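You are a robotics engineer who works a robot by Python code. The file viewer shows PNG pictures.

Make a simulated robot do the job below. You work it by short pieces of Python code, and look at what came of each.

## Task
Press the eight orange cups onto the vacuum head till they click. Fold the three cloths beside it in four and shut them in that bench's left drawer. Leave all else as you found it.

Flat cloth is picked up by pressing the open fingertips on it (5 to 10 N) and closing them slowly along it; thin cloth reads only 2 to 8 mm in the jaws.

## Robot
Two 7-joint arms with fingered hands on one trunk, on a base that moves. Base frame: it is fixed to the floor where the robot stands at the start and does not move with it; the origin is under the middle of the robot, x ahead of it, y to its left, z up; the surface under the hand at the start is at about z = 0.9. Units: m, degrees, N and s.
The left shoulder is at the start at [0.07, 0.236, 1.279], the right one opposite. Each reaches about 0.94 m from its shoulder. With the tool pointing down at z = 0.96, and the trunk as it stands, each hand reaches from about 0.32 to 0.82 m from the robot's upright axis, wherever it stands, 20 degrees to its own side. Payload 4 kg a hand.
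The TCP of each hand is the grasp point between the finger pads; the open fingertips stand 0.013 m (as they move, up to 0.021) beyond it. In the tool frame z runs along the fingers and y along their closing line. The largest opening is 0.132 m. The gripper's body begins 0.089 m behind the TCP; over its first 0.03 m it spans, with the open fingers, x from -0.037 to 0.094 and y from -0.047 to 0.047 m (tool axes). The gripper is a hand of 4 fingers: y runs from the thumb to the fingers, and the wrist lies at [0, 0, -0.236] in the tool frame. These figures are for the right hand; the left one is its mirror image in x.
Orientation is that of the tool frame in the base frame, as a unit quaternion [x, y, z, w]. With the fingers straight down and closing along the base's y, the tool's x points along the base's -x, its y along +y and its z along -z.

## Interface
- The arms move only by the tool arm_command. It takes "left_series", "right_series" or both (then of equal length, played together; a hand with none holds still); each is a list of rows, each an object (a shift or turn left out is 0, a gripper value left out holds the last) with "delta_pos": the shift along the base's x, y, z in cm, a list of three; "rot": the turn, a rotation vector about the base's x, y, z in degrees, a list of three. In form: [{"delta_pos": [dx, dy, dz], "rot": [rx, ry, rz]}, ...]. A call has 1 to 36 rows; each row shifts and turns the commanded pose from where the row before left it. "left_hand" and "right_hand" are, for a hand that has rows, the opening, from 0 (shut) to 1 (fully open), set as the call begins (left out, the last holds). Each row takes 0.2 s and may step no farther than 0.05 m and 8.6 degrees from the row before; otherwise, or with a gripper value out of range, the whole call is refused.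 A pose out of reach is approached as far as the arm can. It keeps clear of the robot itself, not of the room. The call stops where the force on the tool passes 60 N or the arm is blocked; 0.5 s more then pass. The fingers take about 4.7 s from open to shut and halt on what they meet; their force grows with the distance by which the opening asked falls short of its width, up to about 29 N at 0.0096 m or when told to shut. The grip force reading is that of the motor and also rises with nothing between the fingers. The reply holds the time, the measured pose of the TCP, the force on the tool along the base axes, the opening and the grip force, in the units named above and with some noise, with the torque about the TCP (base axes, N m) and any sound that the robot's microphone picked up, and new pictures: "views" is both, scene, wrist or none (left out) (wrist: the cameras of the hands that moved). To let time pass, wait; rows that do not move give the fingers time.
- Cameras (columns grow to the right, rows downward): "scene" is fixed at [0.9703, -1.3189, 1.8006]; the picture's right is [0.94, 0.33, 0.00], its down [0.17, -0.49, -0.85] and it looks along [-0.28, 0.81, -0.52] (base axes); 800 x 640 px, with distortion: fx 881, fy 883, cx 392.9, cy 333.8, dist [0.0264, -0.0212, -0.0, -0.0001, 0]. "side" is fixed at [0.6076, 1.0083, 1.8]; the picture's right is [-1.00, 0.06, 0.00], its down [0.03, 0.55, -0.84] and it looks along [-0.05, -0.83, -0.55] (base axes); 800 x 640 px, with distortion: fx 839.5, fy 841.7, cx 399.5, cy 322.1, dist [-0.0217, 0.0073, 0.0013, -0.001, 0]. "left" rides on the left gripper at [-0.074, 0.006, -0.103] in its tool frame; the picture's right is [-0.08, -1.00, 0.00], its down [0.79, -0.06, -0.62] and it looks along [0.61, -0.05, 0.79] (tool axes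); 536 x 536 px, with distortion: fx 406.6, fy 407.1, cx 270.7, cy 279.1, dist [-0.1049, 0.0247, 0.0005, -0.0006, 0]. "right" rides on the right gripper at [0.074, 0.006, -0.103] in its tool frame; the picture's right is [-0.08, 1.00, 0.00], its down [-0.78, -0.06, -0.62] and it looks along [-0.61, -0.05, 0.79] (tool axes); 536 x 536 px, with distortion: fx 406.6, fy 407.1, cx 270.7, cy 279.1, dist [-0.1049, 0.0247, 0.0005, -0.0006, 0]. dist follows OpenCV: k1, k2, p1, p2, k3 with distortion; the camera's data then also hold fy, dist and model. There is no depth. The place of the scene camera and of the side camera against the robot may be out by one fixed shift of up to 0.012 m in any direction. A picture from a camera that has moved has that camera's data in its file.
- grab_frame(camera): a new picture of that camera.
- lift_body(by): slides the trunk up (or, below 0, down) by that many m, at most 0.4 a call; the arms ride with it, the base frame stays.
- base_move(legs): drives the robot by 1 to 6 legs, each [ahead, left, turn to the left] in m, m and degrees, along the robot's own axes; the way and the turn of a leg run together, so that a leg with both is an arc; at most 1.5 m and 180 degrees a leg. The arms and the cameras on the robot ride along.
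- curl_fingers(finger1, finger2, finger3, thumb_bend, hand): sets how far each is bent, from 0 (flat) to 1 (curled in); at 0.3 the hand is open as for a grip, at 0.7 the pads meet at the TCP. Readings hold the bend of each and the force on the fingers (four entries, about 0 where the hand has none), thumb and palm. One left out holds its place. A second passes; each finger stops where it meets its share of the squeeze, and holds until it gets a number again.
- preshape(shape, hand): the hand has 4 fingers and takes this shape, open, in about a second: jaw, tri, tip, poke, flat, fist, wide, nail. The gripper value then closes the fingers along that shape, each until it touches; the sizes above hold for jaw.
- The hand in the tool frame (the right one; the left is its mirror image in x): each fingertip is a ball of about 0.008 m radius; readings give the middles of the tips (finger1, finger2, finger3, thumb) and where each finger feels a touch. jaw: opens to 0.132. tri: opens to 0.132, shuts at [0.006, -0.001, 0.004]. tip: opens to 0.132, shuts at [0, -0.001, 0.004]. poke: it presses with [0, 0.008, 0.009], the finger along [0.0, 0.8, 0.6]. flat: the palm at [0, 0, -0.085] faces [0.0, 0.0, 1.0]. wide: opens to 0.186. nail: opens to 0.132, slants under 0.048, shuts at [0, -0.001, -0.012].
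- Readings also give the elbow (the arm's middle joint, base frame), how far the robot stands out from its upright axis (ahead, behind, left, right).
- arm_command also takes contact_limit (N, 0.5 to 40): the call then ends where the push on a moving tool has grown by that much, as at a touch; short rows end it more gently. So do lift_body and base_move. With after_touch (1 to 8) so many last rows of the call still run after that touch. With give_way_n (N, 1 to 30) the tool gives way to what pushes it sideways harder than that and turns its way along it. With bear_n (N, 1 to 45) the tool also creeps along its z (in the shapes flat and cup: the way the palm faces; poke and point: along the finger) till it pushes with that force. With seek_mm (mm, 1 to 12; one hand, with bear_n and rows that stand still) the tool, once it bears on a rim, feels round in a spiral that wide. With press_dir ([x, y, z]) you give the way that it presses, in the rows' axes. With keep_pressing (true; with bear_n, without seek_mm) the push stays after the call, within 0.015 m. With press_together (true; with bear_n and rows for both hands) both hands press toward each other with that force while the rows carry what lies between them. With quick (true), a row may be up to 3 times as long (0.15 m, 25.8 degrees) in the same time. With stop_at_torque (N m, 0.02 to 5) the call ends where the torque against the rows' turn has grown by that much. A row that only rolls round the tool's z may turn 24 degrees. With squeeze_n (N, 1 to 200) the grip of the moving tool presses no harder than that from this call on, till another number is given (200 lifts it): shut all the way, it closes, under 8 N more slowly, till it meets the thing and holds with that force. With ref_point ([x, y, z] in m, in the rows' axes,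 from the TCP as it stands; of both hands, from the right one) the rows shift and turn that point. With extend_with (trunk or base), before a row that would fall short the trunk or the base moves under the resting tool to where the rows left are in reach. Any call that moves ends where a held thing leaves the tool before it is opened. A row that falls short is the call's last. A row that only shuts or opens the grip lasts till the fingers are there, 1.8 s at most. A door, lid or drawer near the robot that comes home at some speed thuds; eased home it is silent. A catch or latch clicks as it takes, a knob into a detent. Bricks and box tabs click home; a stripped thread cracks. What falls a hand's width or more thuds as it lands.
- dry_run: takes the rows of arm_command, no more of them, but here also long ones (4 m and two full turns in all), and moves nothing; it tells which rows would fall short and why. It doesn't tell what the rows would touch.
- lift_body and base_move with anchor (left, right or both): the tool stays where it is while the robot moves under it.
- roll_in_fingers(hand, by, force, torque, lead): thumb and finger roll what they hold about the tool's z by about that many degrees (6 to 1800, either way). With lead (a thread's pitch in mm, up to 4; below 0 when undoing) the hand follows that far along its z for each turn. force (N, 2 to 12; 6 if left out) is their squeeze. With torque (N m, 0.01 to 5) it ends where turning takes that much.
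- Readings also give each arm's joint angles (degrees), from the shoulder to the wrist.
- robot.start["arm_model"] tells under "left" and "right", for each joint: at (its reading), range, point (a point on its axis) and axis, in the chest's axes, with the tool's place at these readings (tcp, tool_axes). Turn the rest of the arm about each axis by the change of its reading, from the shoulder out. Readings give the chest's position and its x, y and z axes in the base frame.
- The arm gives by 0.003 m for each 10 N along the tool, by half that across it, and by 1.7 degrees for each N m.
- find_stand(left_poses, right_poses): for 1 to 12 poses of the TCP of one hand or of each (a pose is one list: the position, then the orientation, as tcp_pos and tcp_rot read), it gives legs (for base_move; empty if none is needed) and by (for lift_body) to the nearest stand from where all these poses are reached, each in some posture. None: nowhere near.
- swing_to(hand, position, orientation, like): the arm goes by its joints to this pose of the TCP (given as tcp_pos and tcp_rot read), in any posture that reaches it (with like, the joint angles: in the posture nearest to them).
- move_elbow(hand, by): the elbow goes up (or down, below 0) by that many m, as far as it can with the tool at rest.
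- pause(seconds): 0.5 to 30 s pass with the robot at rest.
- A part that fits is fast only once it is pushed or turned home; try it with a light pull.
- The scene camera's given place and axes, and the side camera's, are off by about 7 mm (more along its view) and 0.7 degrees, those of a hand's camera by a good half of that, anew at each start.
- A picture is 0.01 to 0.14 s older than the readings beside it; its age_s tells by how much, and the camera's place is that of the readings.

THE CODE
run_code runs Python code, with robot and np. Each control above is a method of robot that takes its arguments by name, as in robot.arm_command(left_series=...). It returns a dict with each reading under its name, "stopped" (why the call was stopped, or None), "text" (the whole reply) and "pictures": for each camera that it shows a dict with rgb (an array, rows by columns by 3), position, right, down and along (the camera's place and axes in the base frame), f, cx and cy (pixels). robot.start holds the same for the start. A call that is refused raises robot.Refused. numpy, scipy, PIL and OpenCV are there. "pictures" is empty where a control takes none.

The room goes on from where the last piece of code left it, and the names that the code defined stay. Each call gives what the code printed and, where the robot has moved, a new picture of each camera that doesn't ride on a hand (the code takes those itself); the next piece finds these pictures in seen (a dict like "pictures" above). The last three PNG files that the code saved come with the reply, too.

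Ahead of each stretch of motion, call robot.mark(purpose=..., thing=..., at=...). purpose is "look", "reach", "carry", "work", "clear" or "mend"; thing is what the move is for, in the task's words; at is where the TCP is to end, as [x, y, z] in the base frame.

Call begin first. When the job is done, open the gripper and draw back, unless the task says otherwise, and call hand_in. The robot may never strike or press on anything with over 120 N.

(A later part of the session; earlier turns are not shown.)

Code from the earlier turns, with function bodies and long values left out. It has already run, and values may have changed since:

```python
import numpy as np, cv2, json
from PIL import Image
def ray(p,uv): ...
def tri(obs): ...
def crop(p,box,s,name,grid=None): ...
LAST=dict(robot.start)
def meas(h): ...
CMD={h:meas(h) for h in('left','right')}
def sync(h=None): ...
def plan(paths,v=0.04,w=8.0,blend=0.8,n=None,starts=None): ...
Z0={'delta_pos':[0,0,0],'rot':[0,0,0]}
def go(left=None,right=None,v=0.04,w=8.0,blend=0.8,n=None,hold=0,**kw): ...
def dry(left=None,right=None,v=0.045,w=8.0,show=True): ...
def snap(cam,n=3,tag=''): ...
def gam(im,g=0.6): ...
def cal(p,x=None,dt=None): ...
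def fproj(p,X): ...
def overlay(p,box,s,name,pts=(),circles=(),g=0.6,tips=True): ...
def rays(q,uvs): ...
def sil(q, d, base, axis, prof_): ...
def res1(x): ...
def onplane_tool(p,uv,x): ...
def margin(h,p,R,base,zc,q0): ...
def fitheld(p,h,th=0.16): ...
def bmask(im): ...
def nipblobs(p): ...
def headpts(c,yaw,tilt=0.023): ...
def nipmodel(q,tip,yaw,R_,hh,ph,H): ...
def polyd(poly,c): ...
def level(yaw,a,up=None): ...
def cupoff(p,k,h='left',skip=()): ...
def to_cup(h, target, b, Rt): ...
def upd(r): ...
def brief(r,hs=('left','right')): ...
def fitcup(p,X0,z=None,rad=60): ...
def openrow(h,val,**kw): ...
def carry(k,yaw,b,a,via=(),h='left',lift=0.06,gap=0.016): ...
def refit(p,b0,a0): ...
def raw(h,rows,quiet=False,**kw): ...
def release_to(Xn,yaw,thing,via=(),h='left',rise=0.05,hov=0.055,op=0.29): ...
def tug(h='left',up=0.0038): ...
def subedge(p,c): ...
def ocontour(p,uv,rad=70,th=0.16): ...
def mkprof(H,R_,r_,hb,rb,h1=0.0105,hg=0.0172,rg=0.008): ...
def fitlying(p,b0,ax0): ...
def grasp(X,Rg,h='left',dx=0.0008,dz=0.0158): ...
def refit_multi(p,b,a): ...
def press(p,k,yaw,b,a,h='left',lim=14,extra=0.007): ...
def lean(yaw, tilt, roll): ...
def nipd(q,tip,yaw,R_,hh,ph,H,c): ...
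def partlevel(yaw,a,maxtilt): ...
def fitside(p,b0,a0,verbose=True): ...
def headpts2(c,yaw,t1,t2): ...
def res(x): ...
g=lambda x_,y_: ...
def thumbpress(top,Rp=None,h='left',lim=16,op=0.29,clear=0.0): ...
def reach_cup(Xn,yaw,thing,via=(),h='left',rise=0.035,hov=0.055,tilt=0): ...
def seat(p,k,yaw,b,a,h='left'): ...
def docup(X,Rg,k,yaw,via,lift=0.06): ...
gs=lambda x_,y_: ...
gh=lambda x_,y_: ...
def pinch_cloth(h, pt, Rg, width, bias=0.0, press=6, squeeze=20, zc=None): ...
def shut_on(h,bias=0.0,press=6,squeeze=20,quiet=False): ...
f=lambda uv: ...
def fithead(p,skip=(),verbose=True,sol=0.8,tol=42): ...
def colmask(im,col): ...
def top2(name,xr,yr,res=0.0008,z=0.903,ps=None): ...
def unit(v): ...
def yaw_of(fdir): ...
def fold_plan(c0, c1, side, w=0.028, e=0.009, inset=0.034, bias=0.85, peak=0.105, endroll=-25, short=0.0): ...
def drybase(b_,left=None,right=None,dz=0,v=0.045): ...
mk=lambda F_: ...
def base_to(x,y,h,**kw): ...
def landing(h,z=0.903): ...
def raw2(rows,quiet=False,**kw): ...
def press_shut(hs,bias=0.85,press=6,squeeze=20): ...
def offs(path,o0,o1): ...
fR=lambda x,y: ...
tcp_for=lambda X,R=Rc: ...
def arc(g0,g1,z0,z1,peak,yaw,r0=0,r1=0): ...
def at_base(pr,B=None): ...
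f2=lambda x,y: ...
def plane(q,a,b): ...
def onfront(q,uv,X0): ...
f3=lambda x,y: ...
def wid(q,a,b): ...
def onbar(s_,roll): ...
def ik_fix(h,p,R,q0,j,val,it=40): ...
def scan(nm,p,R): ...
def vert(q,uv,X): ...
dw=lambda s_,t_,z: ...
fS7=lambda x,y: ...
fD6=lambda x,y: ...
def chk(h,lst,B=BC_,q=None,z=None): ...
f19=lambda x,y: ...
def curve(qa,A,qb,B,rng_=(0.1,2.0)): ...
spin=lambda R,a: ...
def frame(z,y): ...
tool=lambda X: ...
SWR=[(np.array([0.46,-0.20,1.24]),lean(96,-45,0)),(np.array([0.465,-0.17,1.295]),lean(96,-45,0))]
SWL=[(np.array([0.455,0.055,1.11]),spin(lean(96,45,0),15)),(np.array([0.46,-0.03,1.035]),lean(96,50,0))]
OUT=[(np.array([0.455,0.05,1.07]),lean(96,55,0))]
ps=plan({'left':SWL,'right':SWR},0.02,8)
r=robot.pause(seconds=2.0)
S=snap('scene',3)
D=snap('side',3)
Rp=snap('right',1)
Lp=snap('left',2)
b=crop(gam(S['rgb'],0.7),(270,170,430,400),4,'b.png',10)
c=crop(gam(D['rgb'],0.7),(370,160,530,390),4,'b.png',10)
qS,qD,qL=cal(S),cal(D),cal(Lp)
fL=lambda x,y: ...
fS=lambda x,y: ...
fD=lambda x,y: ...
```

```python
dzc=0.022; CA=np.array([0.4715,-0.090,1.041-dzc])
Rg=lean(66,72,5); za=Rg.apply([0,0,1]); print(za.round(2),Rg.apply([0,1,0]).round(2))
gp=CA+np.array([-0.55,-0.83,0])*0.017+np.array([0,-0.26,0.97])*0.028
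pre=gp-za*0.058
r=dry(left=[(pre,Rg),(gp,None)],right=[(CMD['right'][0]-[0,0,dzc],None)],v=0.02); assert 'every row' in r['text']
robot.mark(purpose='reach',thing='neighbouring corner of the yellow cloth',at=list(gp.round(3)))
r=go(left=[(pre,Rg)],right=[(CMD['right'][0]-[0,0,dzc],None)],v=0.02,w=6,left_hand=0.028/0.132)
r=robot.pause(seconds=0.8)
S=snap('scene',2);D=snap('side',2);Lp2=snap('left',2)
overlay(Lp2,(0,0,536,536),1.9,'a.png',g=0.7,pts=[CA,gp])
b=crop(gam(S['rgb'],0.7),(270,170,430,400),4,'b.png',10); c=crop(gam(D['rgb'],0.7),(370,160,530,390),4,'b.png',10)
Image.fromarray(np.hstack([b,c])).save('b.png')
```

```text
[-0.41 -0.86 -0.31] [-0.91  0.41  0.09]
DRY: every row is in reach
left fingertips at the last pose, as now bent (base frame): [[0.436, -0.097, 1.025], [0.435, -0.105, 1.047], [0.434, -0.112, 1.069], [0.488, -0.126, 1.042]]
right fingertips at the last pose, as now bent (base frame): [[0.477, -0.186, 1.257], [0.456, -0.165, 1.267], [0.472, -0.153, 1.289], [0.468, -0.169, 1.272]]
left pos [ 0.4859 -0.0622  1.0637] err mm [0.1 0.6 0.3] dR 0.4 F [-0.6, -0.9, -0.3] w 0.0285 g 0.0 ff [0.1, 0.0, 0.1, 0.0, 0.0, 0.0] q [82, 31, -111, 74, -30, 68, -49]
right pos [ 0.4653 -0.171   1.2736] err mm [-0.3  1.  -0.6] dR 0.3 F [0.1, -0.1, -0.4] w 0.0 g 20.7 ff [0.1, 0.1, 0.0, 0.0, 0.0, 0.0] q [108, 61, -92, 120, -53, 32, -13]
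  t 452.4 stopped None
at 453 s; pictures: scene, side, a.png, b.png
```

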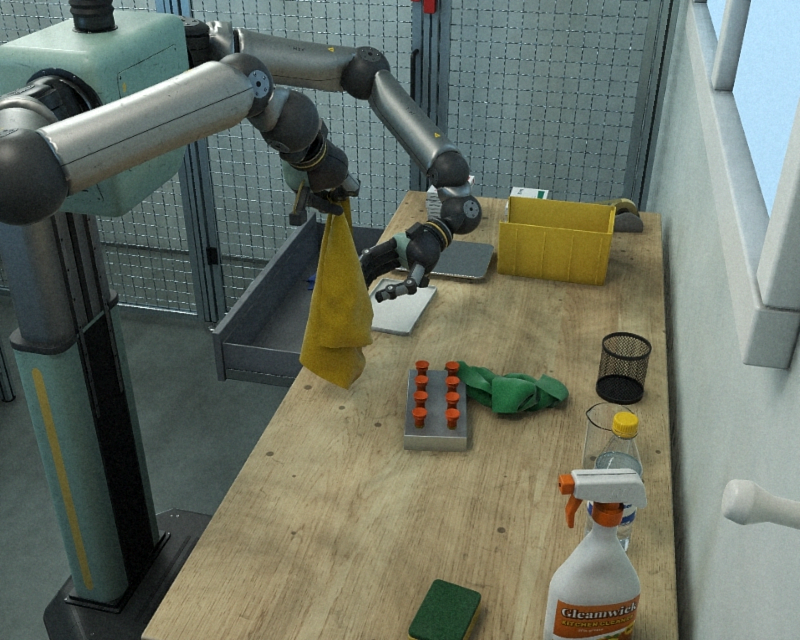

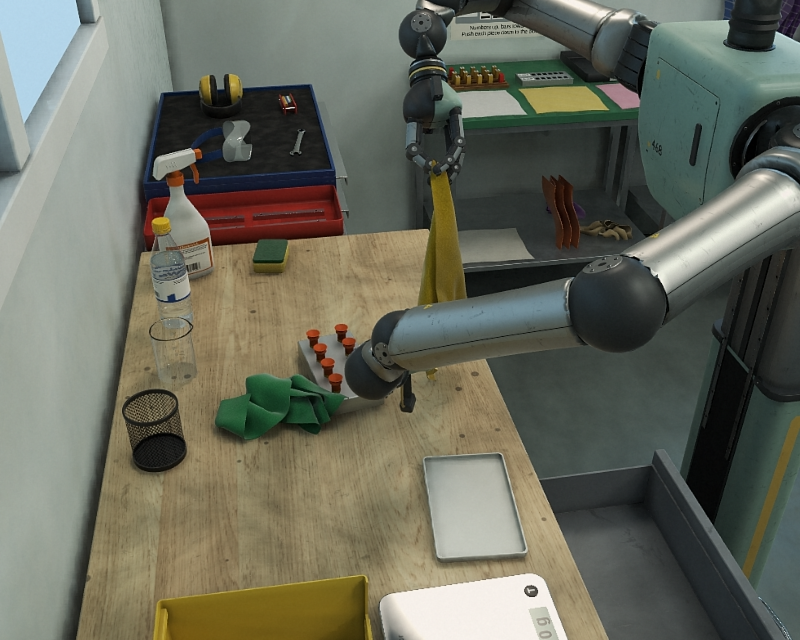

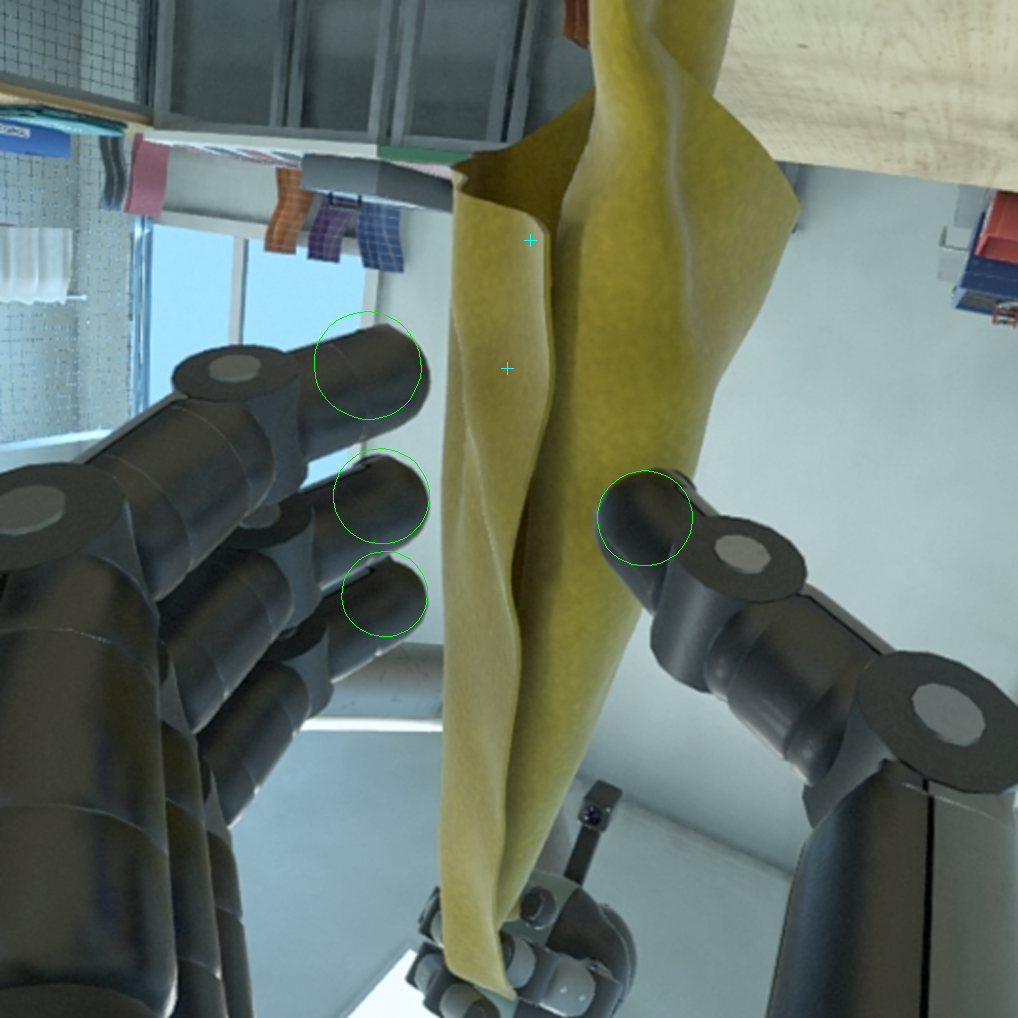

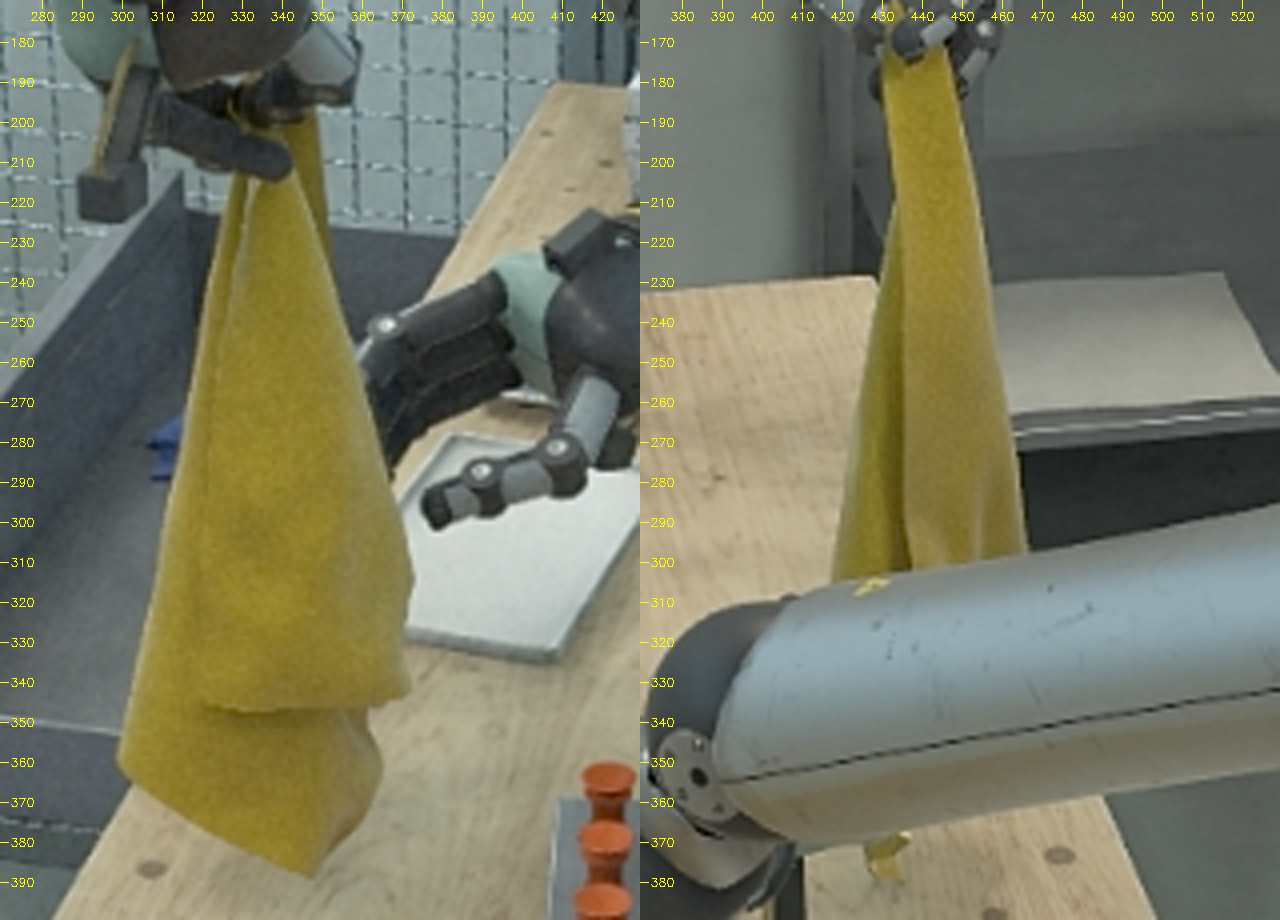

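```python
q2=cal(Lp2); q1=cal(Lp,dt=np.array([0,0,-dzc])); P_,R_=meas('left'); tool=lambda X:R_.inv().apply(np.array(X)-P_)
Cn,e=tri([(q1,fL(420,513)),(q2,f19(548,236))]); print(Cn,e,tool(Cn).round(4))
E1=curve(q1,[fL(*p) for p in [(418,600),(412,690),(402,760),(397,850),(395,950)]],q2,[f19(*p) for p in [(548,236),(551,330),(550,400),(535,470),(520,530),(513,590),(520,650),(513,740),(505,850)]],(0.2,0.45)); print(tool(E1).round(3))
E2=curve(q1,[fL(*p) for p in [(380,506),(330,496),(280,486),(235,471)]],q2,[f19(*p) for p in [(548,236),(535,216),(505,207),(470,196),(456,176)]],(0.2,0.45)); print(tool(E2).round(3))
print('panel near fold'); E3=curve(q1,[fL(*p) for p in [(412,262),(400,340),(385,410),(372,490)]],q2,[f19(*p) for p in [(600,20),(595,95),(588,150),(565,205),(555,260),(552,330)]],(0.2,0.45)); print(tool(E3).round(3))
print(LAST['left_fingertips'])
```

```text
[ 0.47480292 -0.09033366  1.01761955] [0.0003, 0.0003] [-0.0339 -0.0053  0.0431]
[ 0.476 -0.097  1.036] 0.22
[ 0.477 -0.101  1.057] 0.52
[ 0.475 -0.102  1.073] 0.38
[ 0.475 -0.103  1.094] 0.39
[ 0.477 -0.111  1.12 ] 0.25
[[-0.014 -0.008  0.042]
 [ 0.006 -0.008  0.039]
 [ 0.022 -0.006  0.036]
 [ 0.042 -0.004  0.03 ]
 [ 0.069 -0.007  0.028]]
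[ 0.467 -0.104  1.015] 0.07
[ 0.456 -0.113  1.012] 0.01
[ 0.445 -0.116  1.011] 0.06
[ 0.434 -0.131  1.006] 0.05
[[-0.032 -0.004  0.059]
 [-0.031  0.002  0.072]
 [-0.031  0.011  0.08 ]
 [-0.03   0.015  0.098]]
panel near fold
[ 0.473 -0.112  0.956] 55.13
[ 0.471 -0.111  0.975] 0.17
[ 0.469 -0.12   0.99 ] 0.23
[ 0.467 -0.119  1.01 ] 0.11
[[-0.085 -0.018  0.082]
 [-0.067 -0.014  0.076]
 [-0.05  -0.015  0.08 ]
 [-0.032 -0.01   0.073]]
[[-0.0237, 0.0224, 0.0056], [-0.0001, 0.021, 0.005], [0.0232, 0.0214, 0.006], [0.0, -0.0234, 0.0031]]
at 453 s; pictures: none, as the robot has not moved
```

```python
P0,R0_=CMD['left']
r=go(left=[(P0+R0_.apply([-0.006,-0.004,0.025]),None),(P0+R0_.apply([-0.007,-0.004,0.051]),None)],v=0.011,quiet=True)
Lp3=snap('left',1)
r=raw('left',[Z0]*7,left_hand=0.0,squeeze_n=20)
Lp4=snap('left',1); S=snap('scene',2)
Image.fromarray(np.hstack([overlay(Lp3,(0,0,536,536),1.7,None,g=0.7),overlay(Lp4,(0,0,536,536),1.7,None,g=0.7)])).save('a.png')
```

```text
left pos [ 0.4694 -0.1051  1.0415] err mm [-0.4  0.3 -0.2] dR 0.4 F [-0.7, -0.7, 0.4] w 0.0 g 19.6 ff [0.0, 0.0, 0.0, 0.0, 0.0, 0.1] q [78, 28, -109, 76, -28, 62, -48]
  t 459.0 stopped None
at 459 s; pictures: scene, side, a.png
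```

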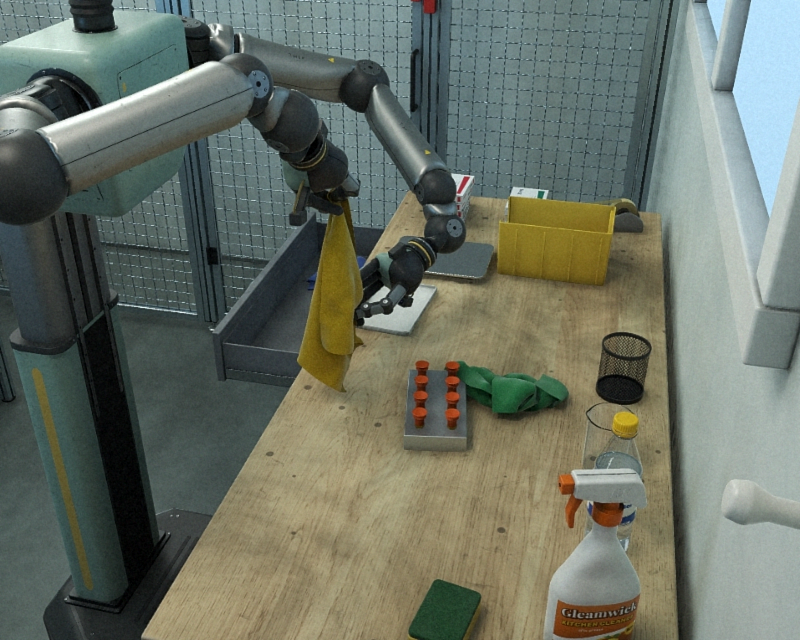

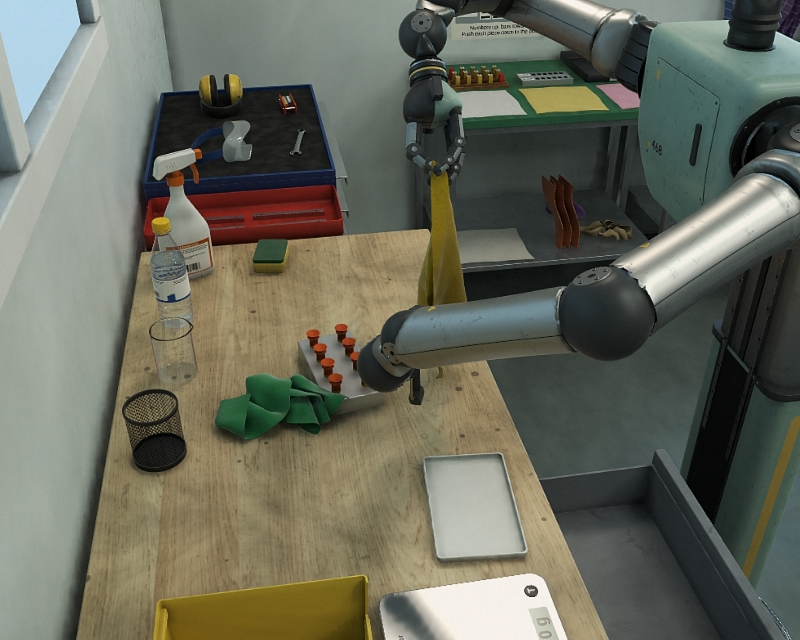

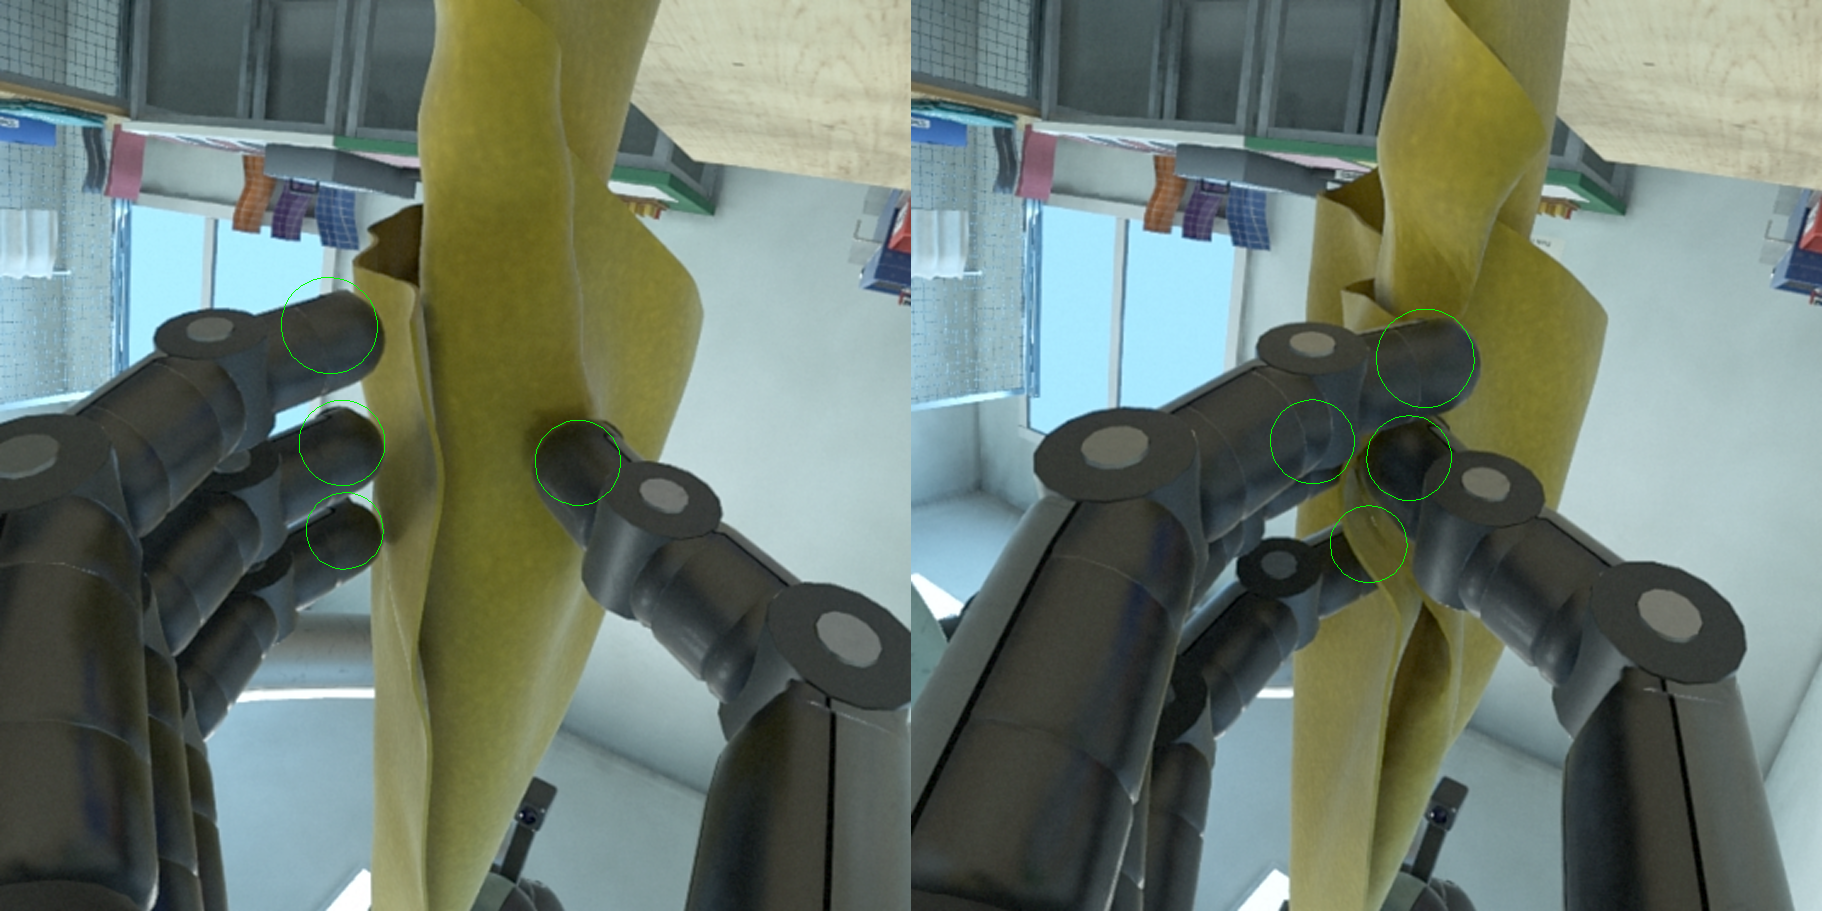

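```python
robot.mark(purpose='work',thing='spread the yellow cloth between both hands',at=[0.44,-0.03,1.21])
P0,R0_=CMD['left']
r=go(left=[(np.array([0.46,-0.045,1.075]),lean(80,62,3))],v=0.015,w=5)
Lp4=snap('left',1); S=snap('scene',2)
overlay(Lp4,(0,0,536,536),1.7,'a.png',g=0.7); crop(gam(S['rgb'],0.7),(280,190,440,400),4,'b.png',10);
```

```text
left pos [ 0.4605 -0.0446  1.0745] err mm [-0.5 -0.4  0.5] dR 0.2 F [-0.6, -0.4, -0.2] w 0.0 g 20.0 ff [0.0, 0.0, 0.0, 0.0, 0.1, 0.1] q [83, 48, -106, 99, -29, 42, -40]
  t 460.7 stopped None
at 461 s; pictures: scene, side, a.png, b.png
```

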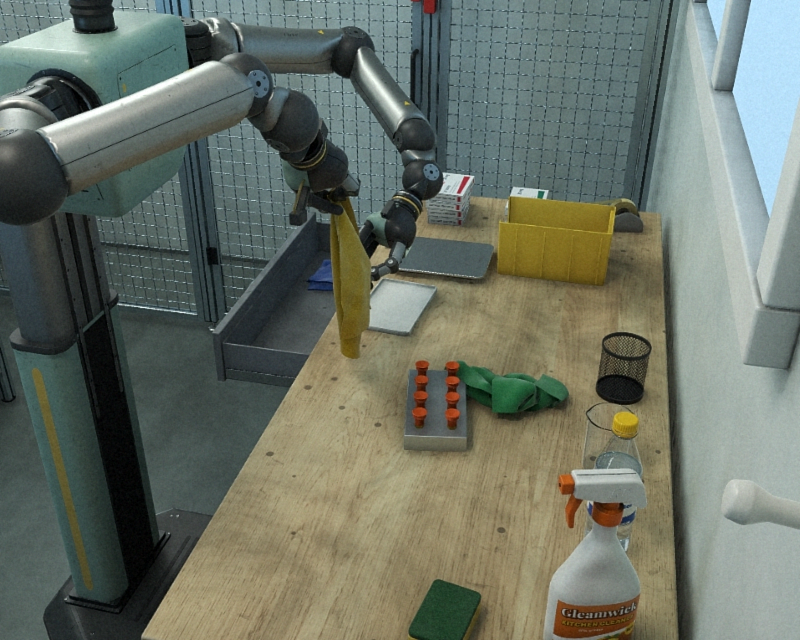

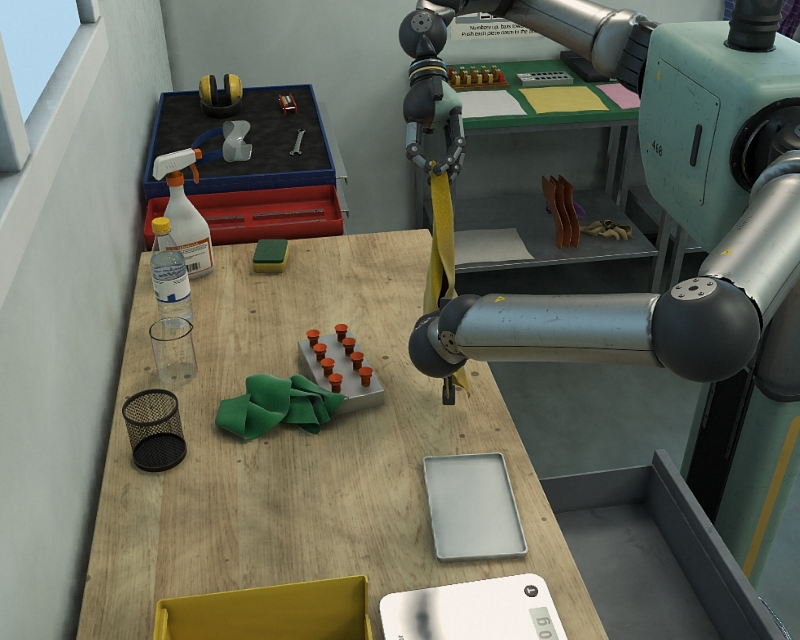

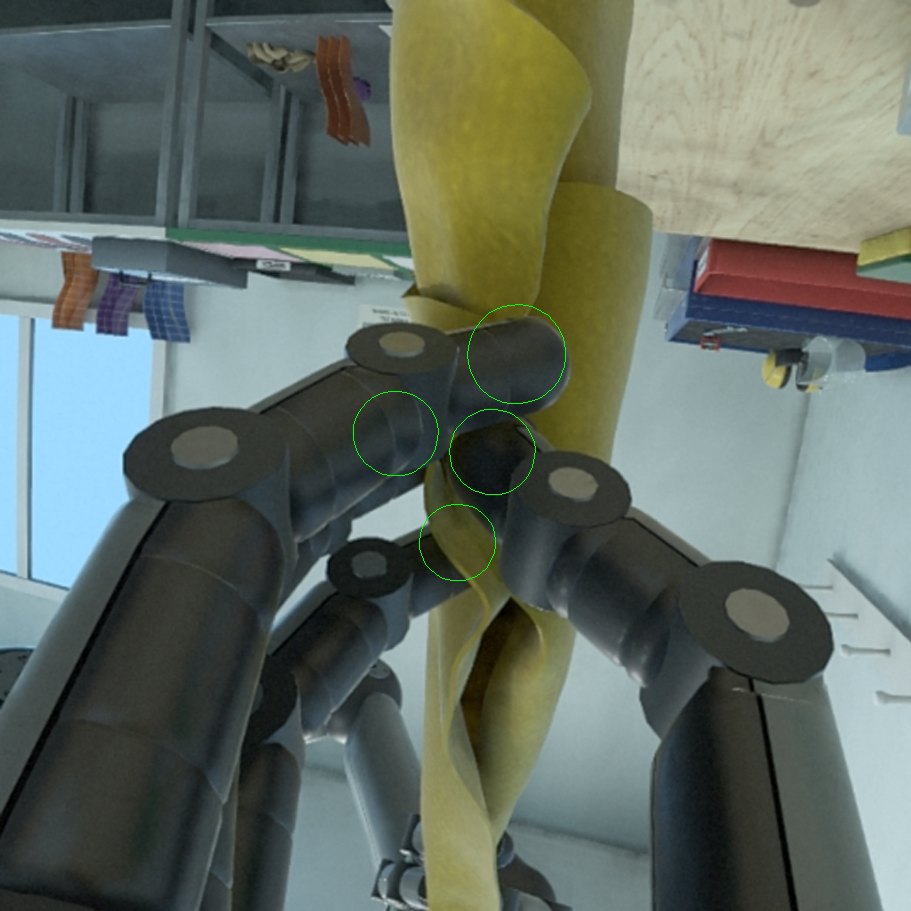

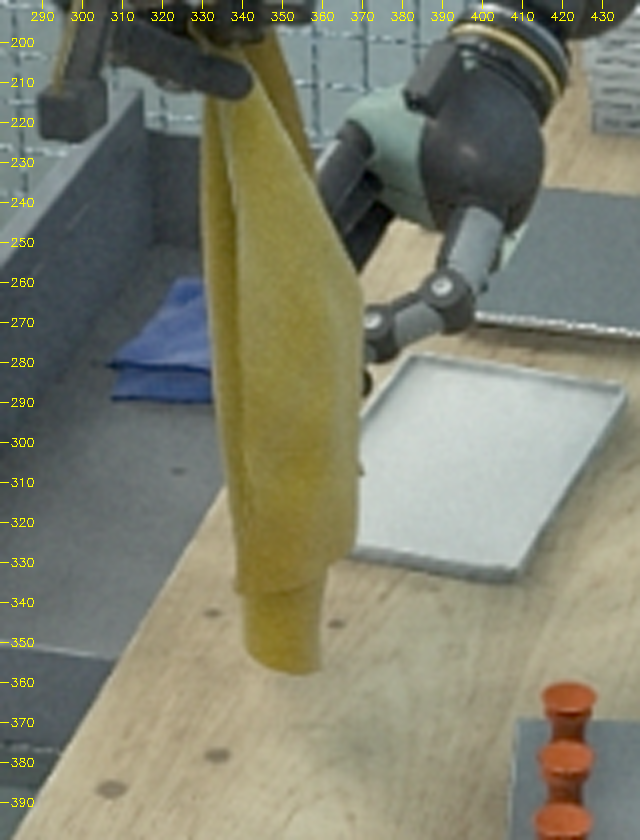

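```python
robot.mark(purpose='mend',thing='let the second layer of the yellow cloth out of the pinch',at=list((P0-R0_.apply([0,0,0.006])).round(3)))
r=go(left=[(P0+R0_.apply([0,0.002,-0.004]),R0_)],v=0.015,w=5,quiet=True)
r=raw('left',[Z0]*6,left_hand=0.022/0.132)
r=robot.pause(seconds=0.8)
Lp4=snap('left',1); S=snap('scene',2)
overlay(Lp4,(0,0,536,536),1.9,'a.png',g=0.7); crop(gam(S['rgb'],0.7),(280,190,440,400),4,'b.png',10);
```

```text
left pos [ 0.4694 -0.1001  1.0425] err mm [-0.6 -0.5  0.2] dR 0.2 F [-0.8, -0.6, -0.5] w 0.0225 g 0.0 ff [0.0, 0.0, 0.0, 0.0, 0.0, 0.1] q [78, 29, -110, 76, -27, 62, -47]
  t 464.9 stopped None
at 466 s; pictures: scene, side, a.png, b.png
```

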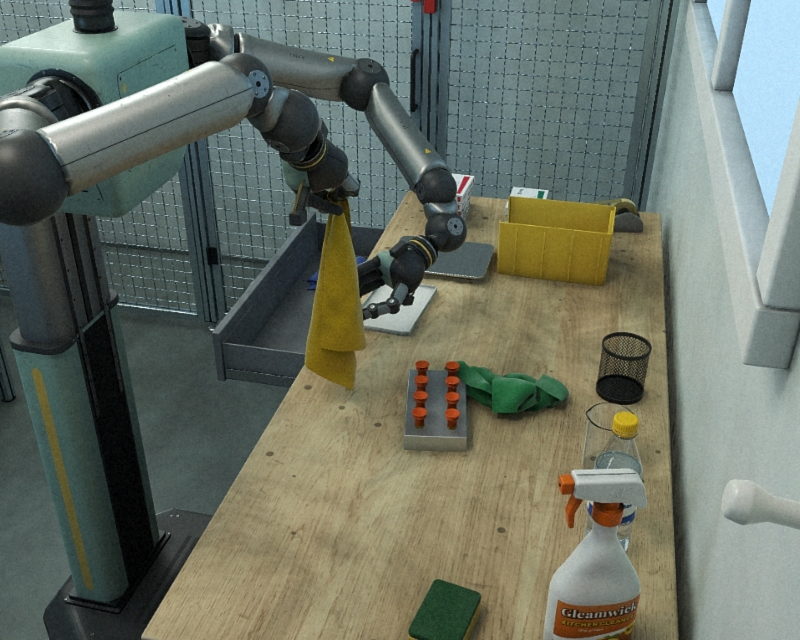

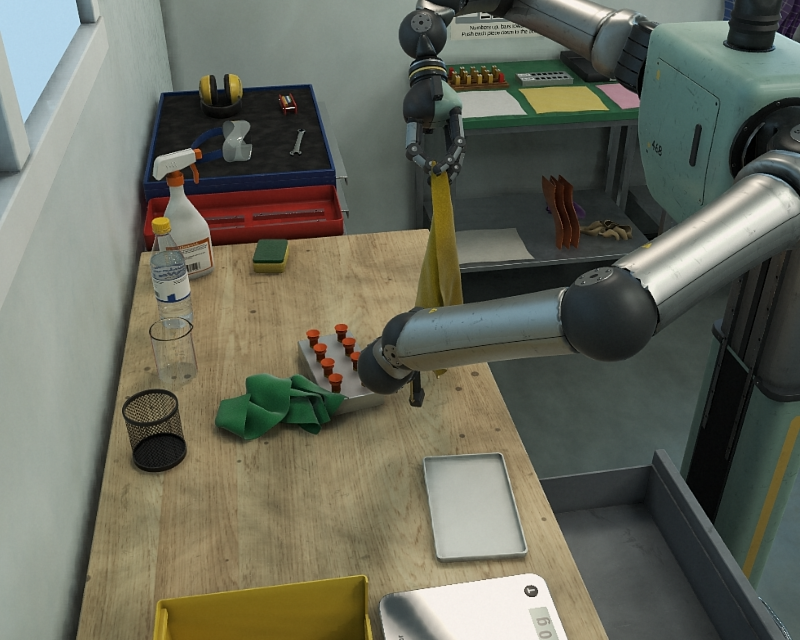

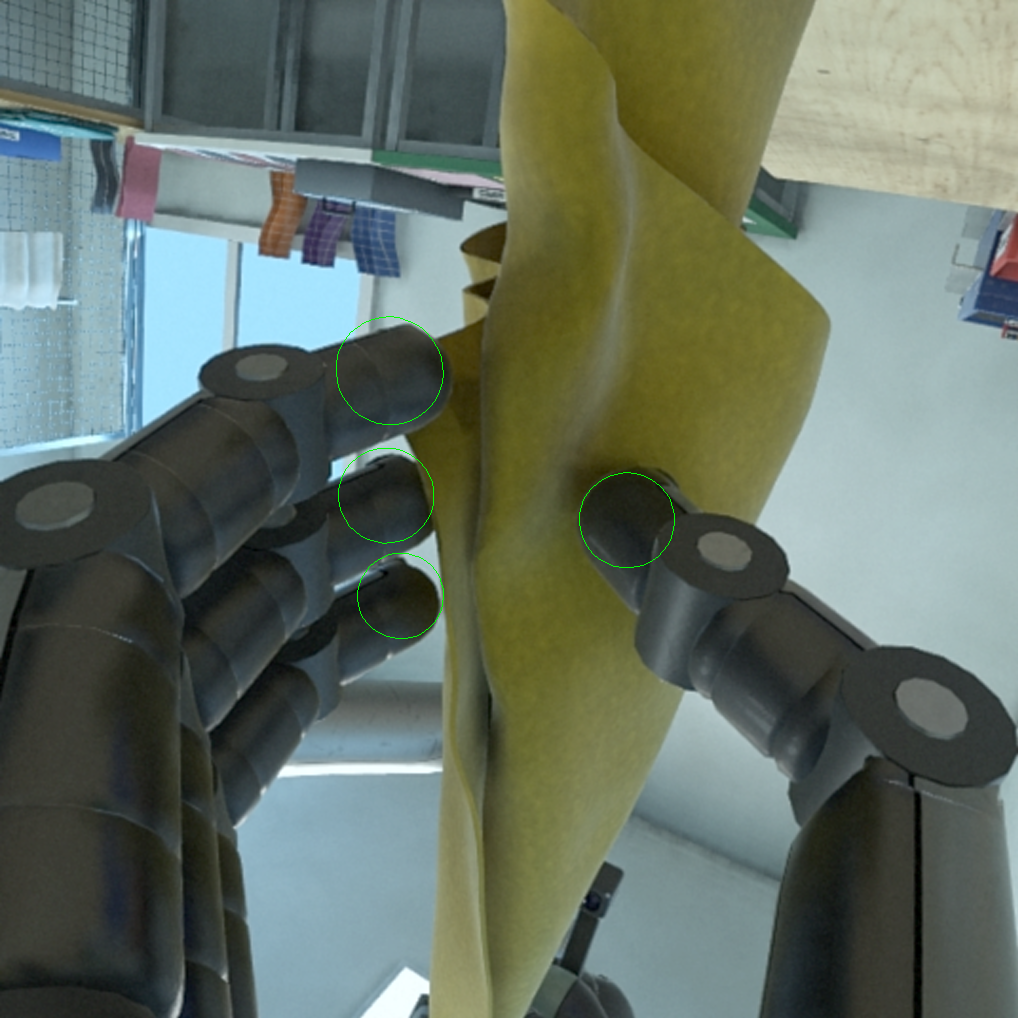

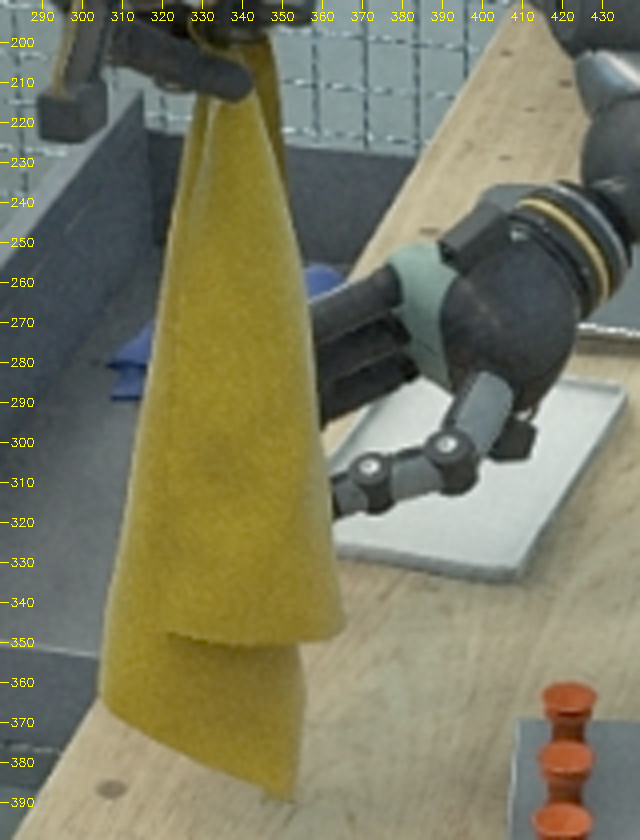

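```python
sync('left'); P1,R1_=CMD['left']
r=go(left=[(P1+R1_.apply([0,0.004,-0.035]),None)],v=0.01)
r=robot.pause(seconds=1.0)
Lp5=snap('left',2); S=snap('scene',2); D=snap('side',2)
overlay(Lp5,(0,0,536,536),1.9,'a.png',g=0.7); crop(gam(S['rgb'],0.7),(280,190,440,400),4,'b.png',10);
```

```text
left pos [ 0.4798 -0.0681  1.0536] err mm [ 0.3 -0.4  0.1] dR 0.0 F [-1.0, -0.6, -0.4] w 0.0225 g 0.1 ff [0.0, 0.0, 0.1, 0.0, 0.1, 0.0] q [80, 31, -111, 75, -28, 66, -49]
  t 467.2 stopped None
at 468 s; pictures: scene, side, a.png, b.png
```

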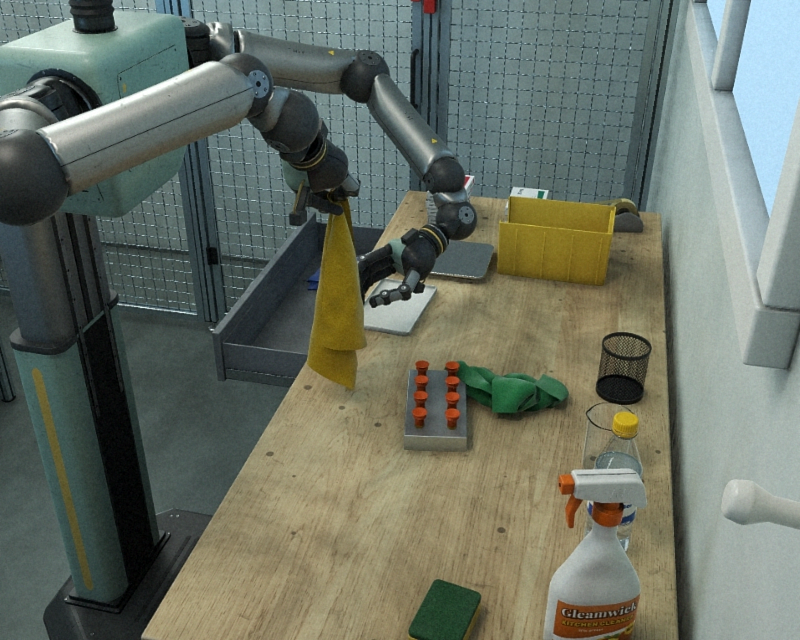

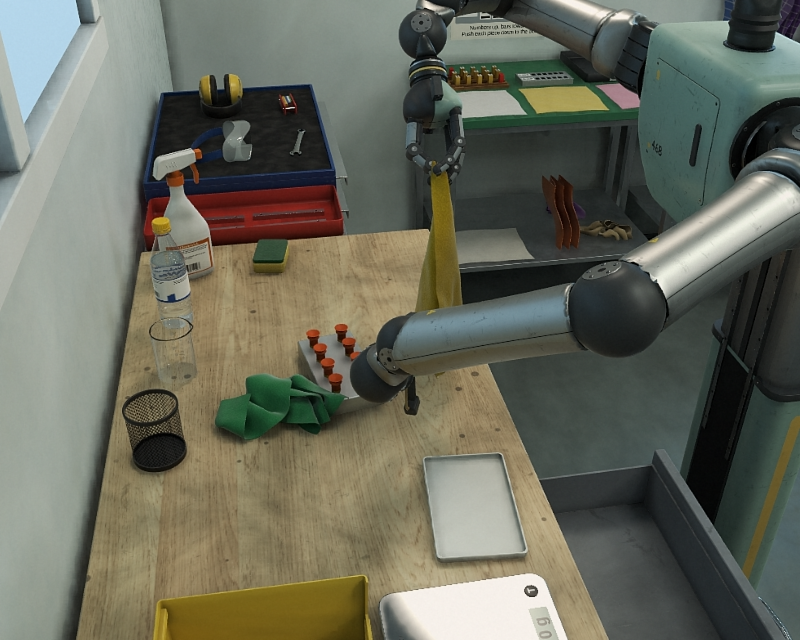

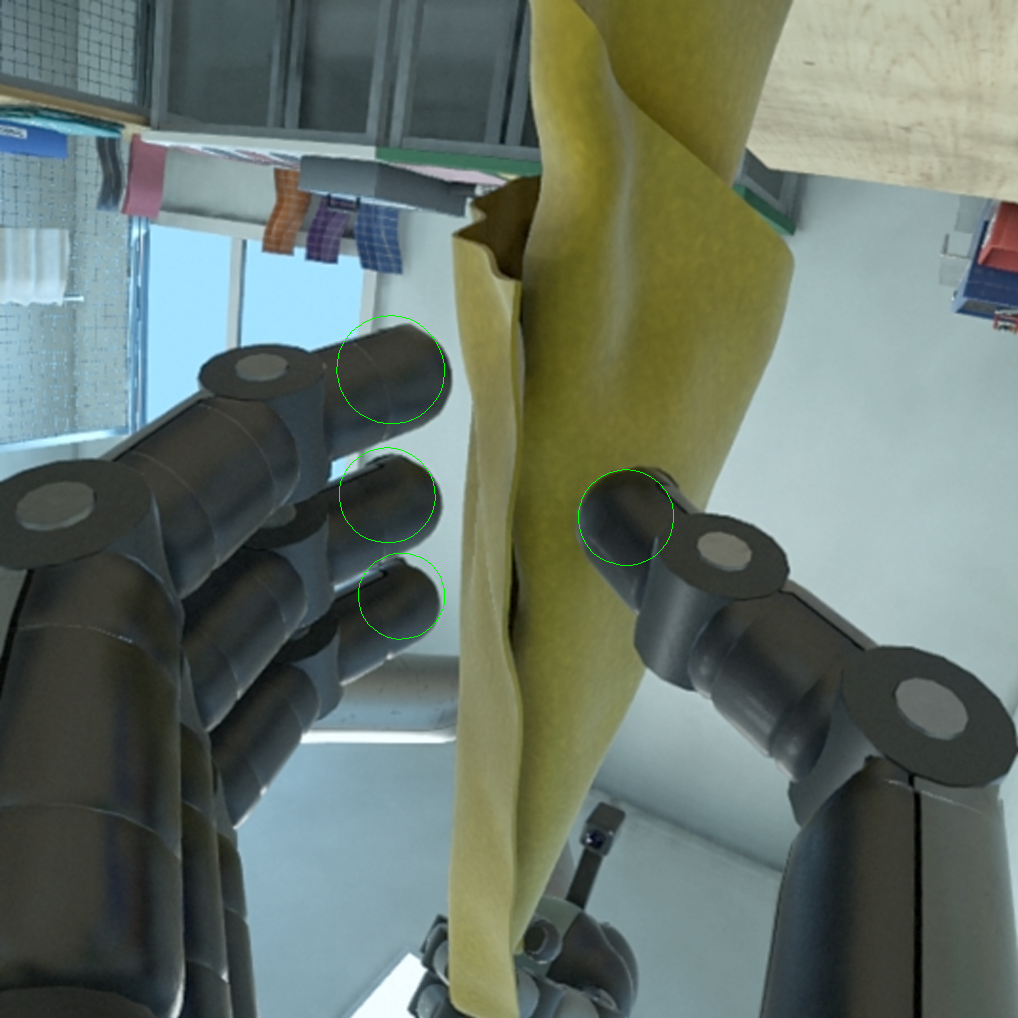

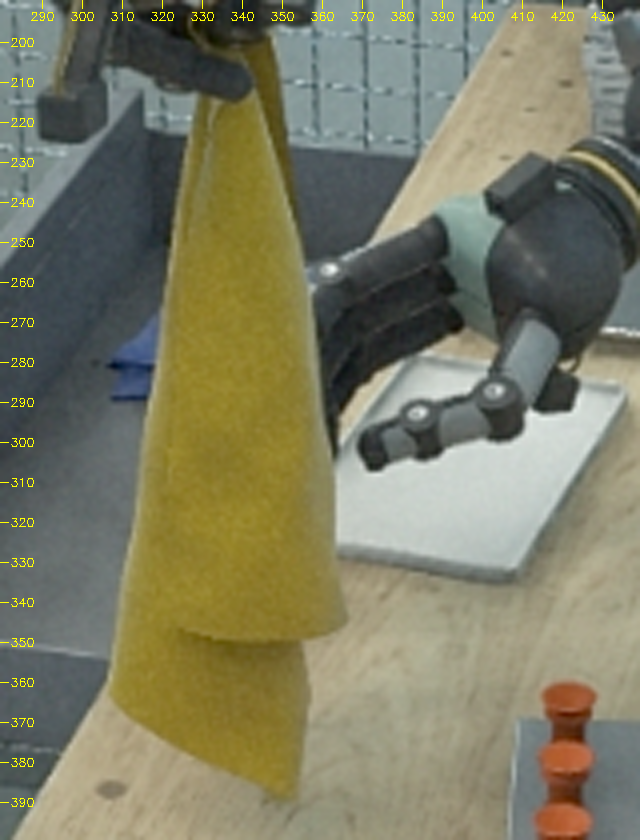

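```python
q5=cal(Lp5); q4=cal(Lp4); P_,R_=meas('left')
print('old corner projects to',(fproj(q5,Cn)[0]+.5)*1.9-.5, tool(Cn).round(4))
o,d=ray(q5,f19(521,281))
for t_ in (0.125,0.135,0.145,0.155,0.165): X=o+d*t_; print(X.round(4),tool(X).round(4),'dist to pinch B',np.linalg.norm(X-meas('right')[0]).round(4))
print('old dist',np.linalg.norm(Cn-meas('right')[0]).round(4))
print('zigzag',[ (tool(tri([(q5,f19(*a)),(q4,f19(*b))])[0]).round(3)) for a,b in [((455,236),(464,290)),((472,203),(462,247)),((793,258),(830,322)),((612,70),(614,95))]])
crop(gam(Lp5['rgb'],0.6),(220,70,350,330),4,'a.png',10);
```

```text
old corner projects to [559.62167228 292.54553631] [-0.0267 -0.0075  0.0323]
[ 0.4746 -0.0718  1.0163] [-0.0339 -0.0001  0.0169] dist to pinch B 0.2759
[ 0.4709 -0.0811  1.0165] [-0.0305 -0.0004  0.0263] dist to pinch B 0.2723
[ 0.4672 -0.0904  1.0168] [-0.0271 -0.0007  0.0357] dist to pinch B 0.2691
[ 0.4634 -0.0996  1.017 ] [-0.0237 -0.001   0.0451] dist to pinch B 0.2662
[ 0.4597 -0.1089  1.0173] [-0.0203 -0.0013  0.0545] dist to pinch B 0.2637
old dist 0.2685
zigzag [array([-0.029,  0.009,  0.058]), array([-0.02 ,  0.01 ,  0.112]), array([-0.03 , -0.057,  0.056]), array([-0.06 , -0.016,  0.061])]
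at 468 s; pictures: a.png
```

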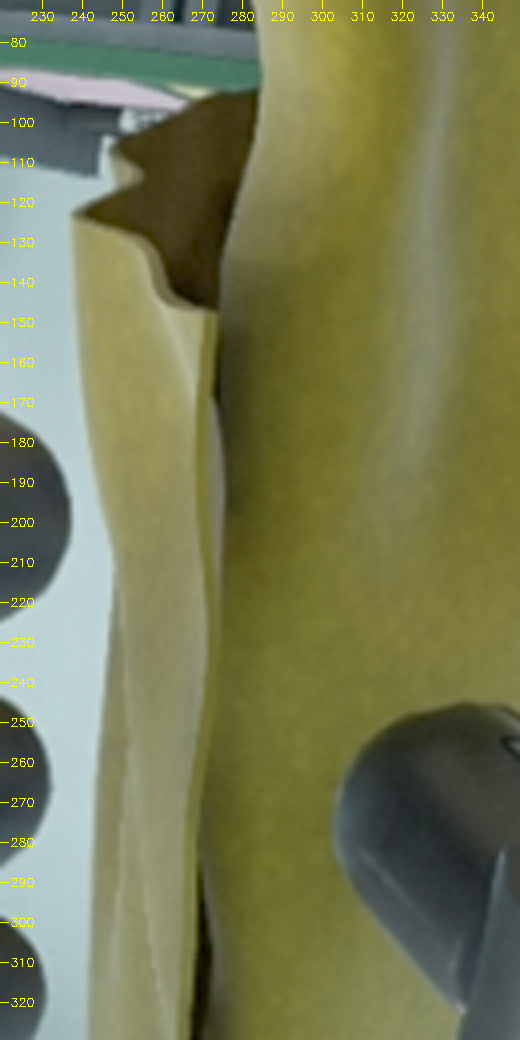

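```python
brief(LAST) if True else None
```

```text
left pos [ 0.4798 -0.0681  1.0536] err mm [ 0.3 -0.4  0.1] dR 0.0 F [-1.0, -0.6, -0.4] w 0.0225 g 0.1 ff [0.0, 0.0, 0.1, 0.0, 0.1, 0.0] q [80, 31, -111, 75, -28, 66, -49]
right pos [ 0.4654 -0.1711  1.2735] err mm [-0.4  1.1 -0.5] dR 0.3 F [0.2, 0.0, 0.0] w 0.0 g 20.1 ff [0.1, 0.0, 0.0, 0.1, 0.0, 0.0] q [108, 61, -92, 120, -53, 33, -13]
  t 467.2 stopped None taken
at 468 s; pictures: none, as the robot has not moved
```

```python
Lp=snap('left'); S=snap('scene'); D=snap('side')
overlay(Lp,(0,0,536,536),1.9,'l.png')
Image.fromarray(gam(S['rgb'],0.8)).save('s.png'); Image.fromarray(gam(D['rgb'],0.8)).save('d.png')
print(LAST['left_fingertips'])
```

```text
[[-0.0234, 0.0188, 0.0046], [0.0, 0.0201, 0.0051], [0.0228, 0.0182, 0.0051], [0.0001, -0.02, 0.0027]]
at 468 s; pictures: l.png, s.png, d.png
```

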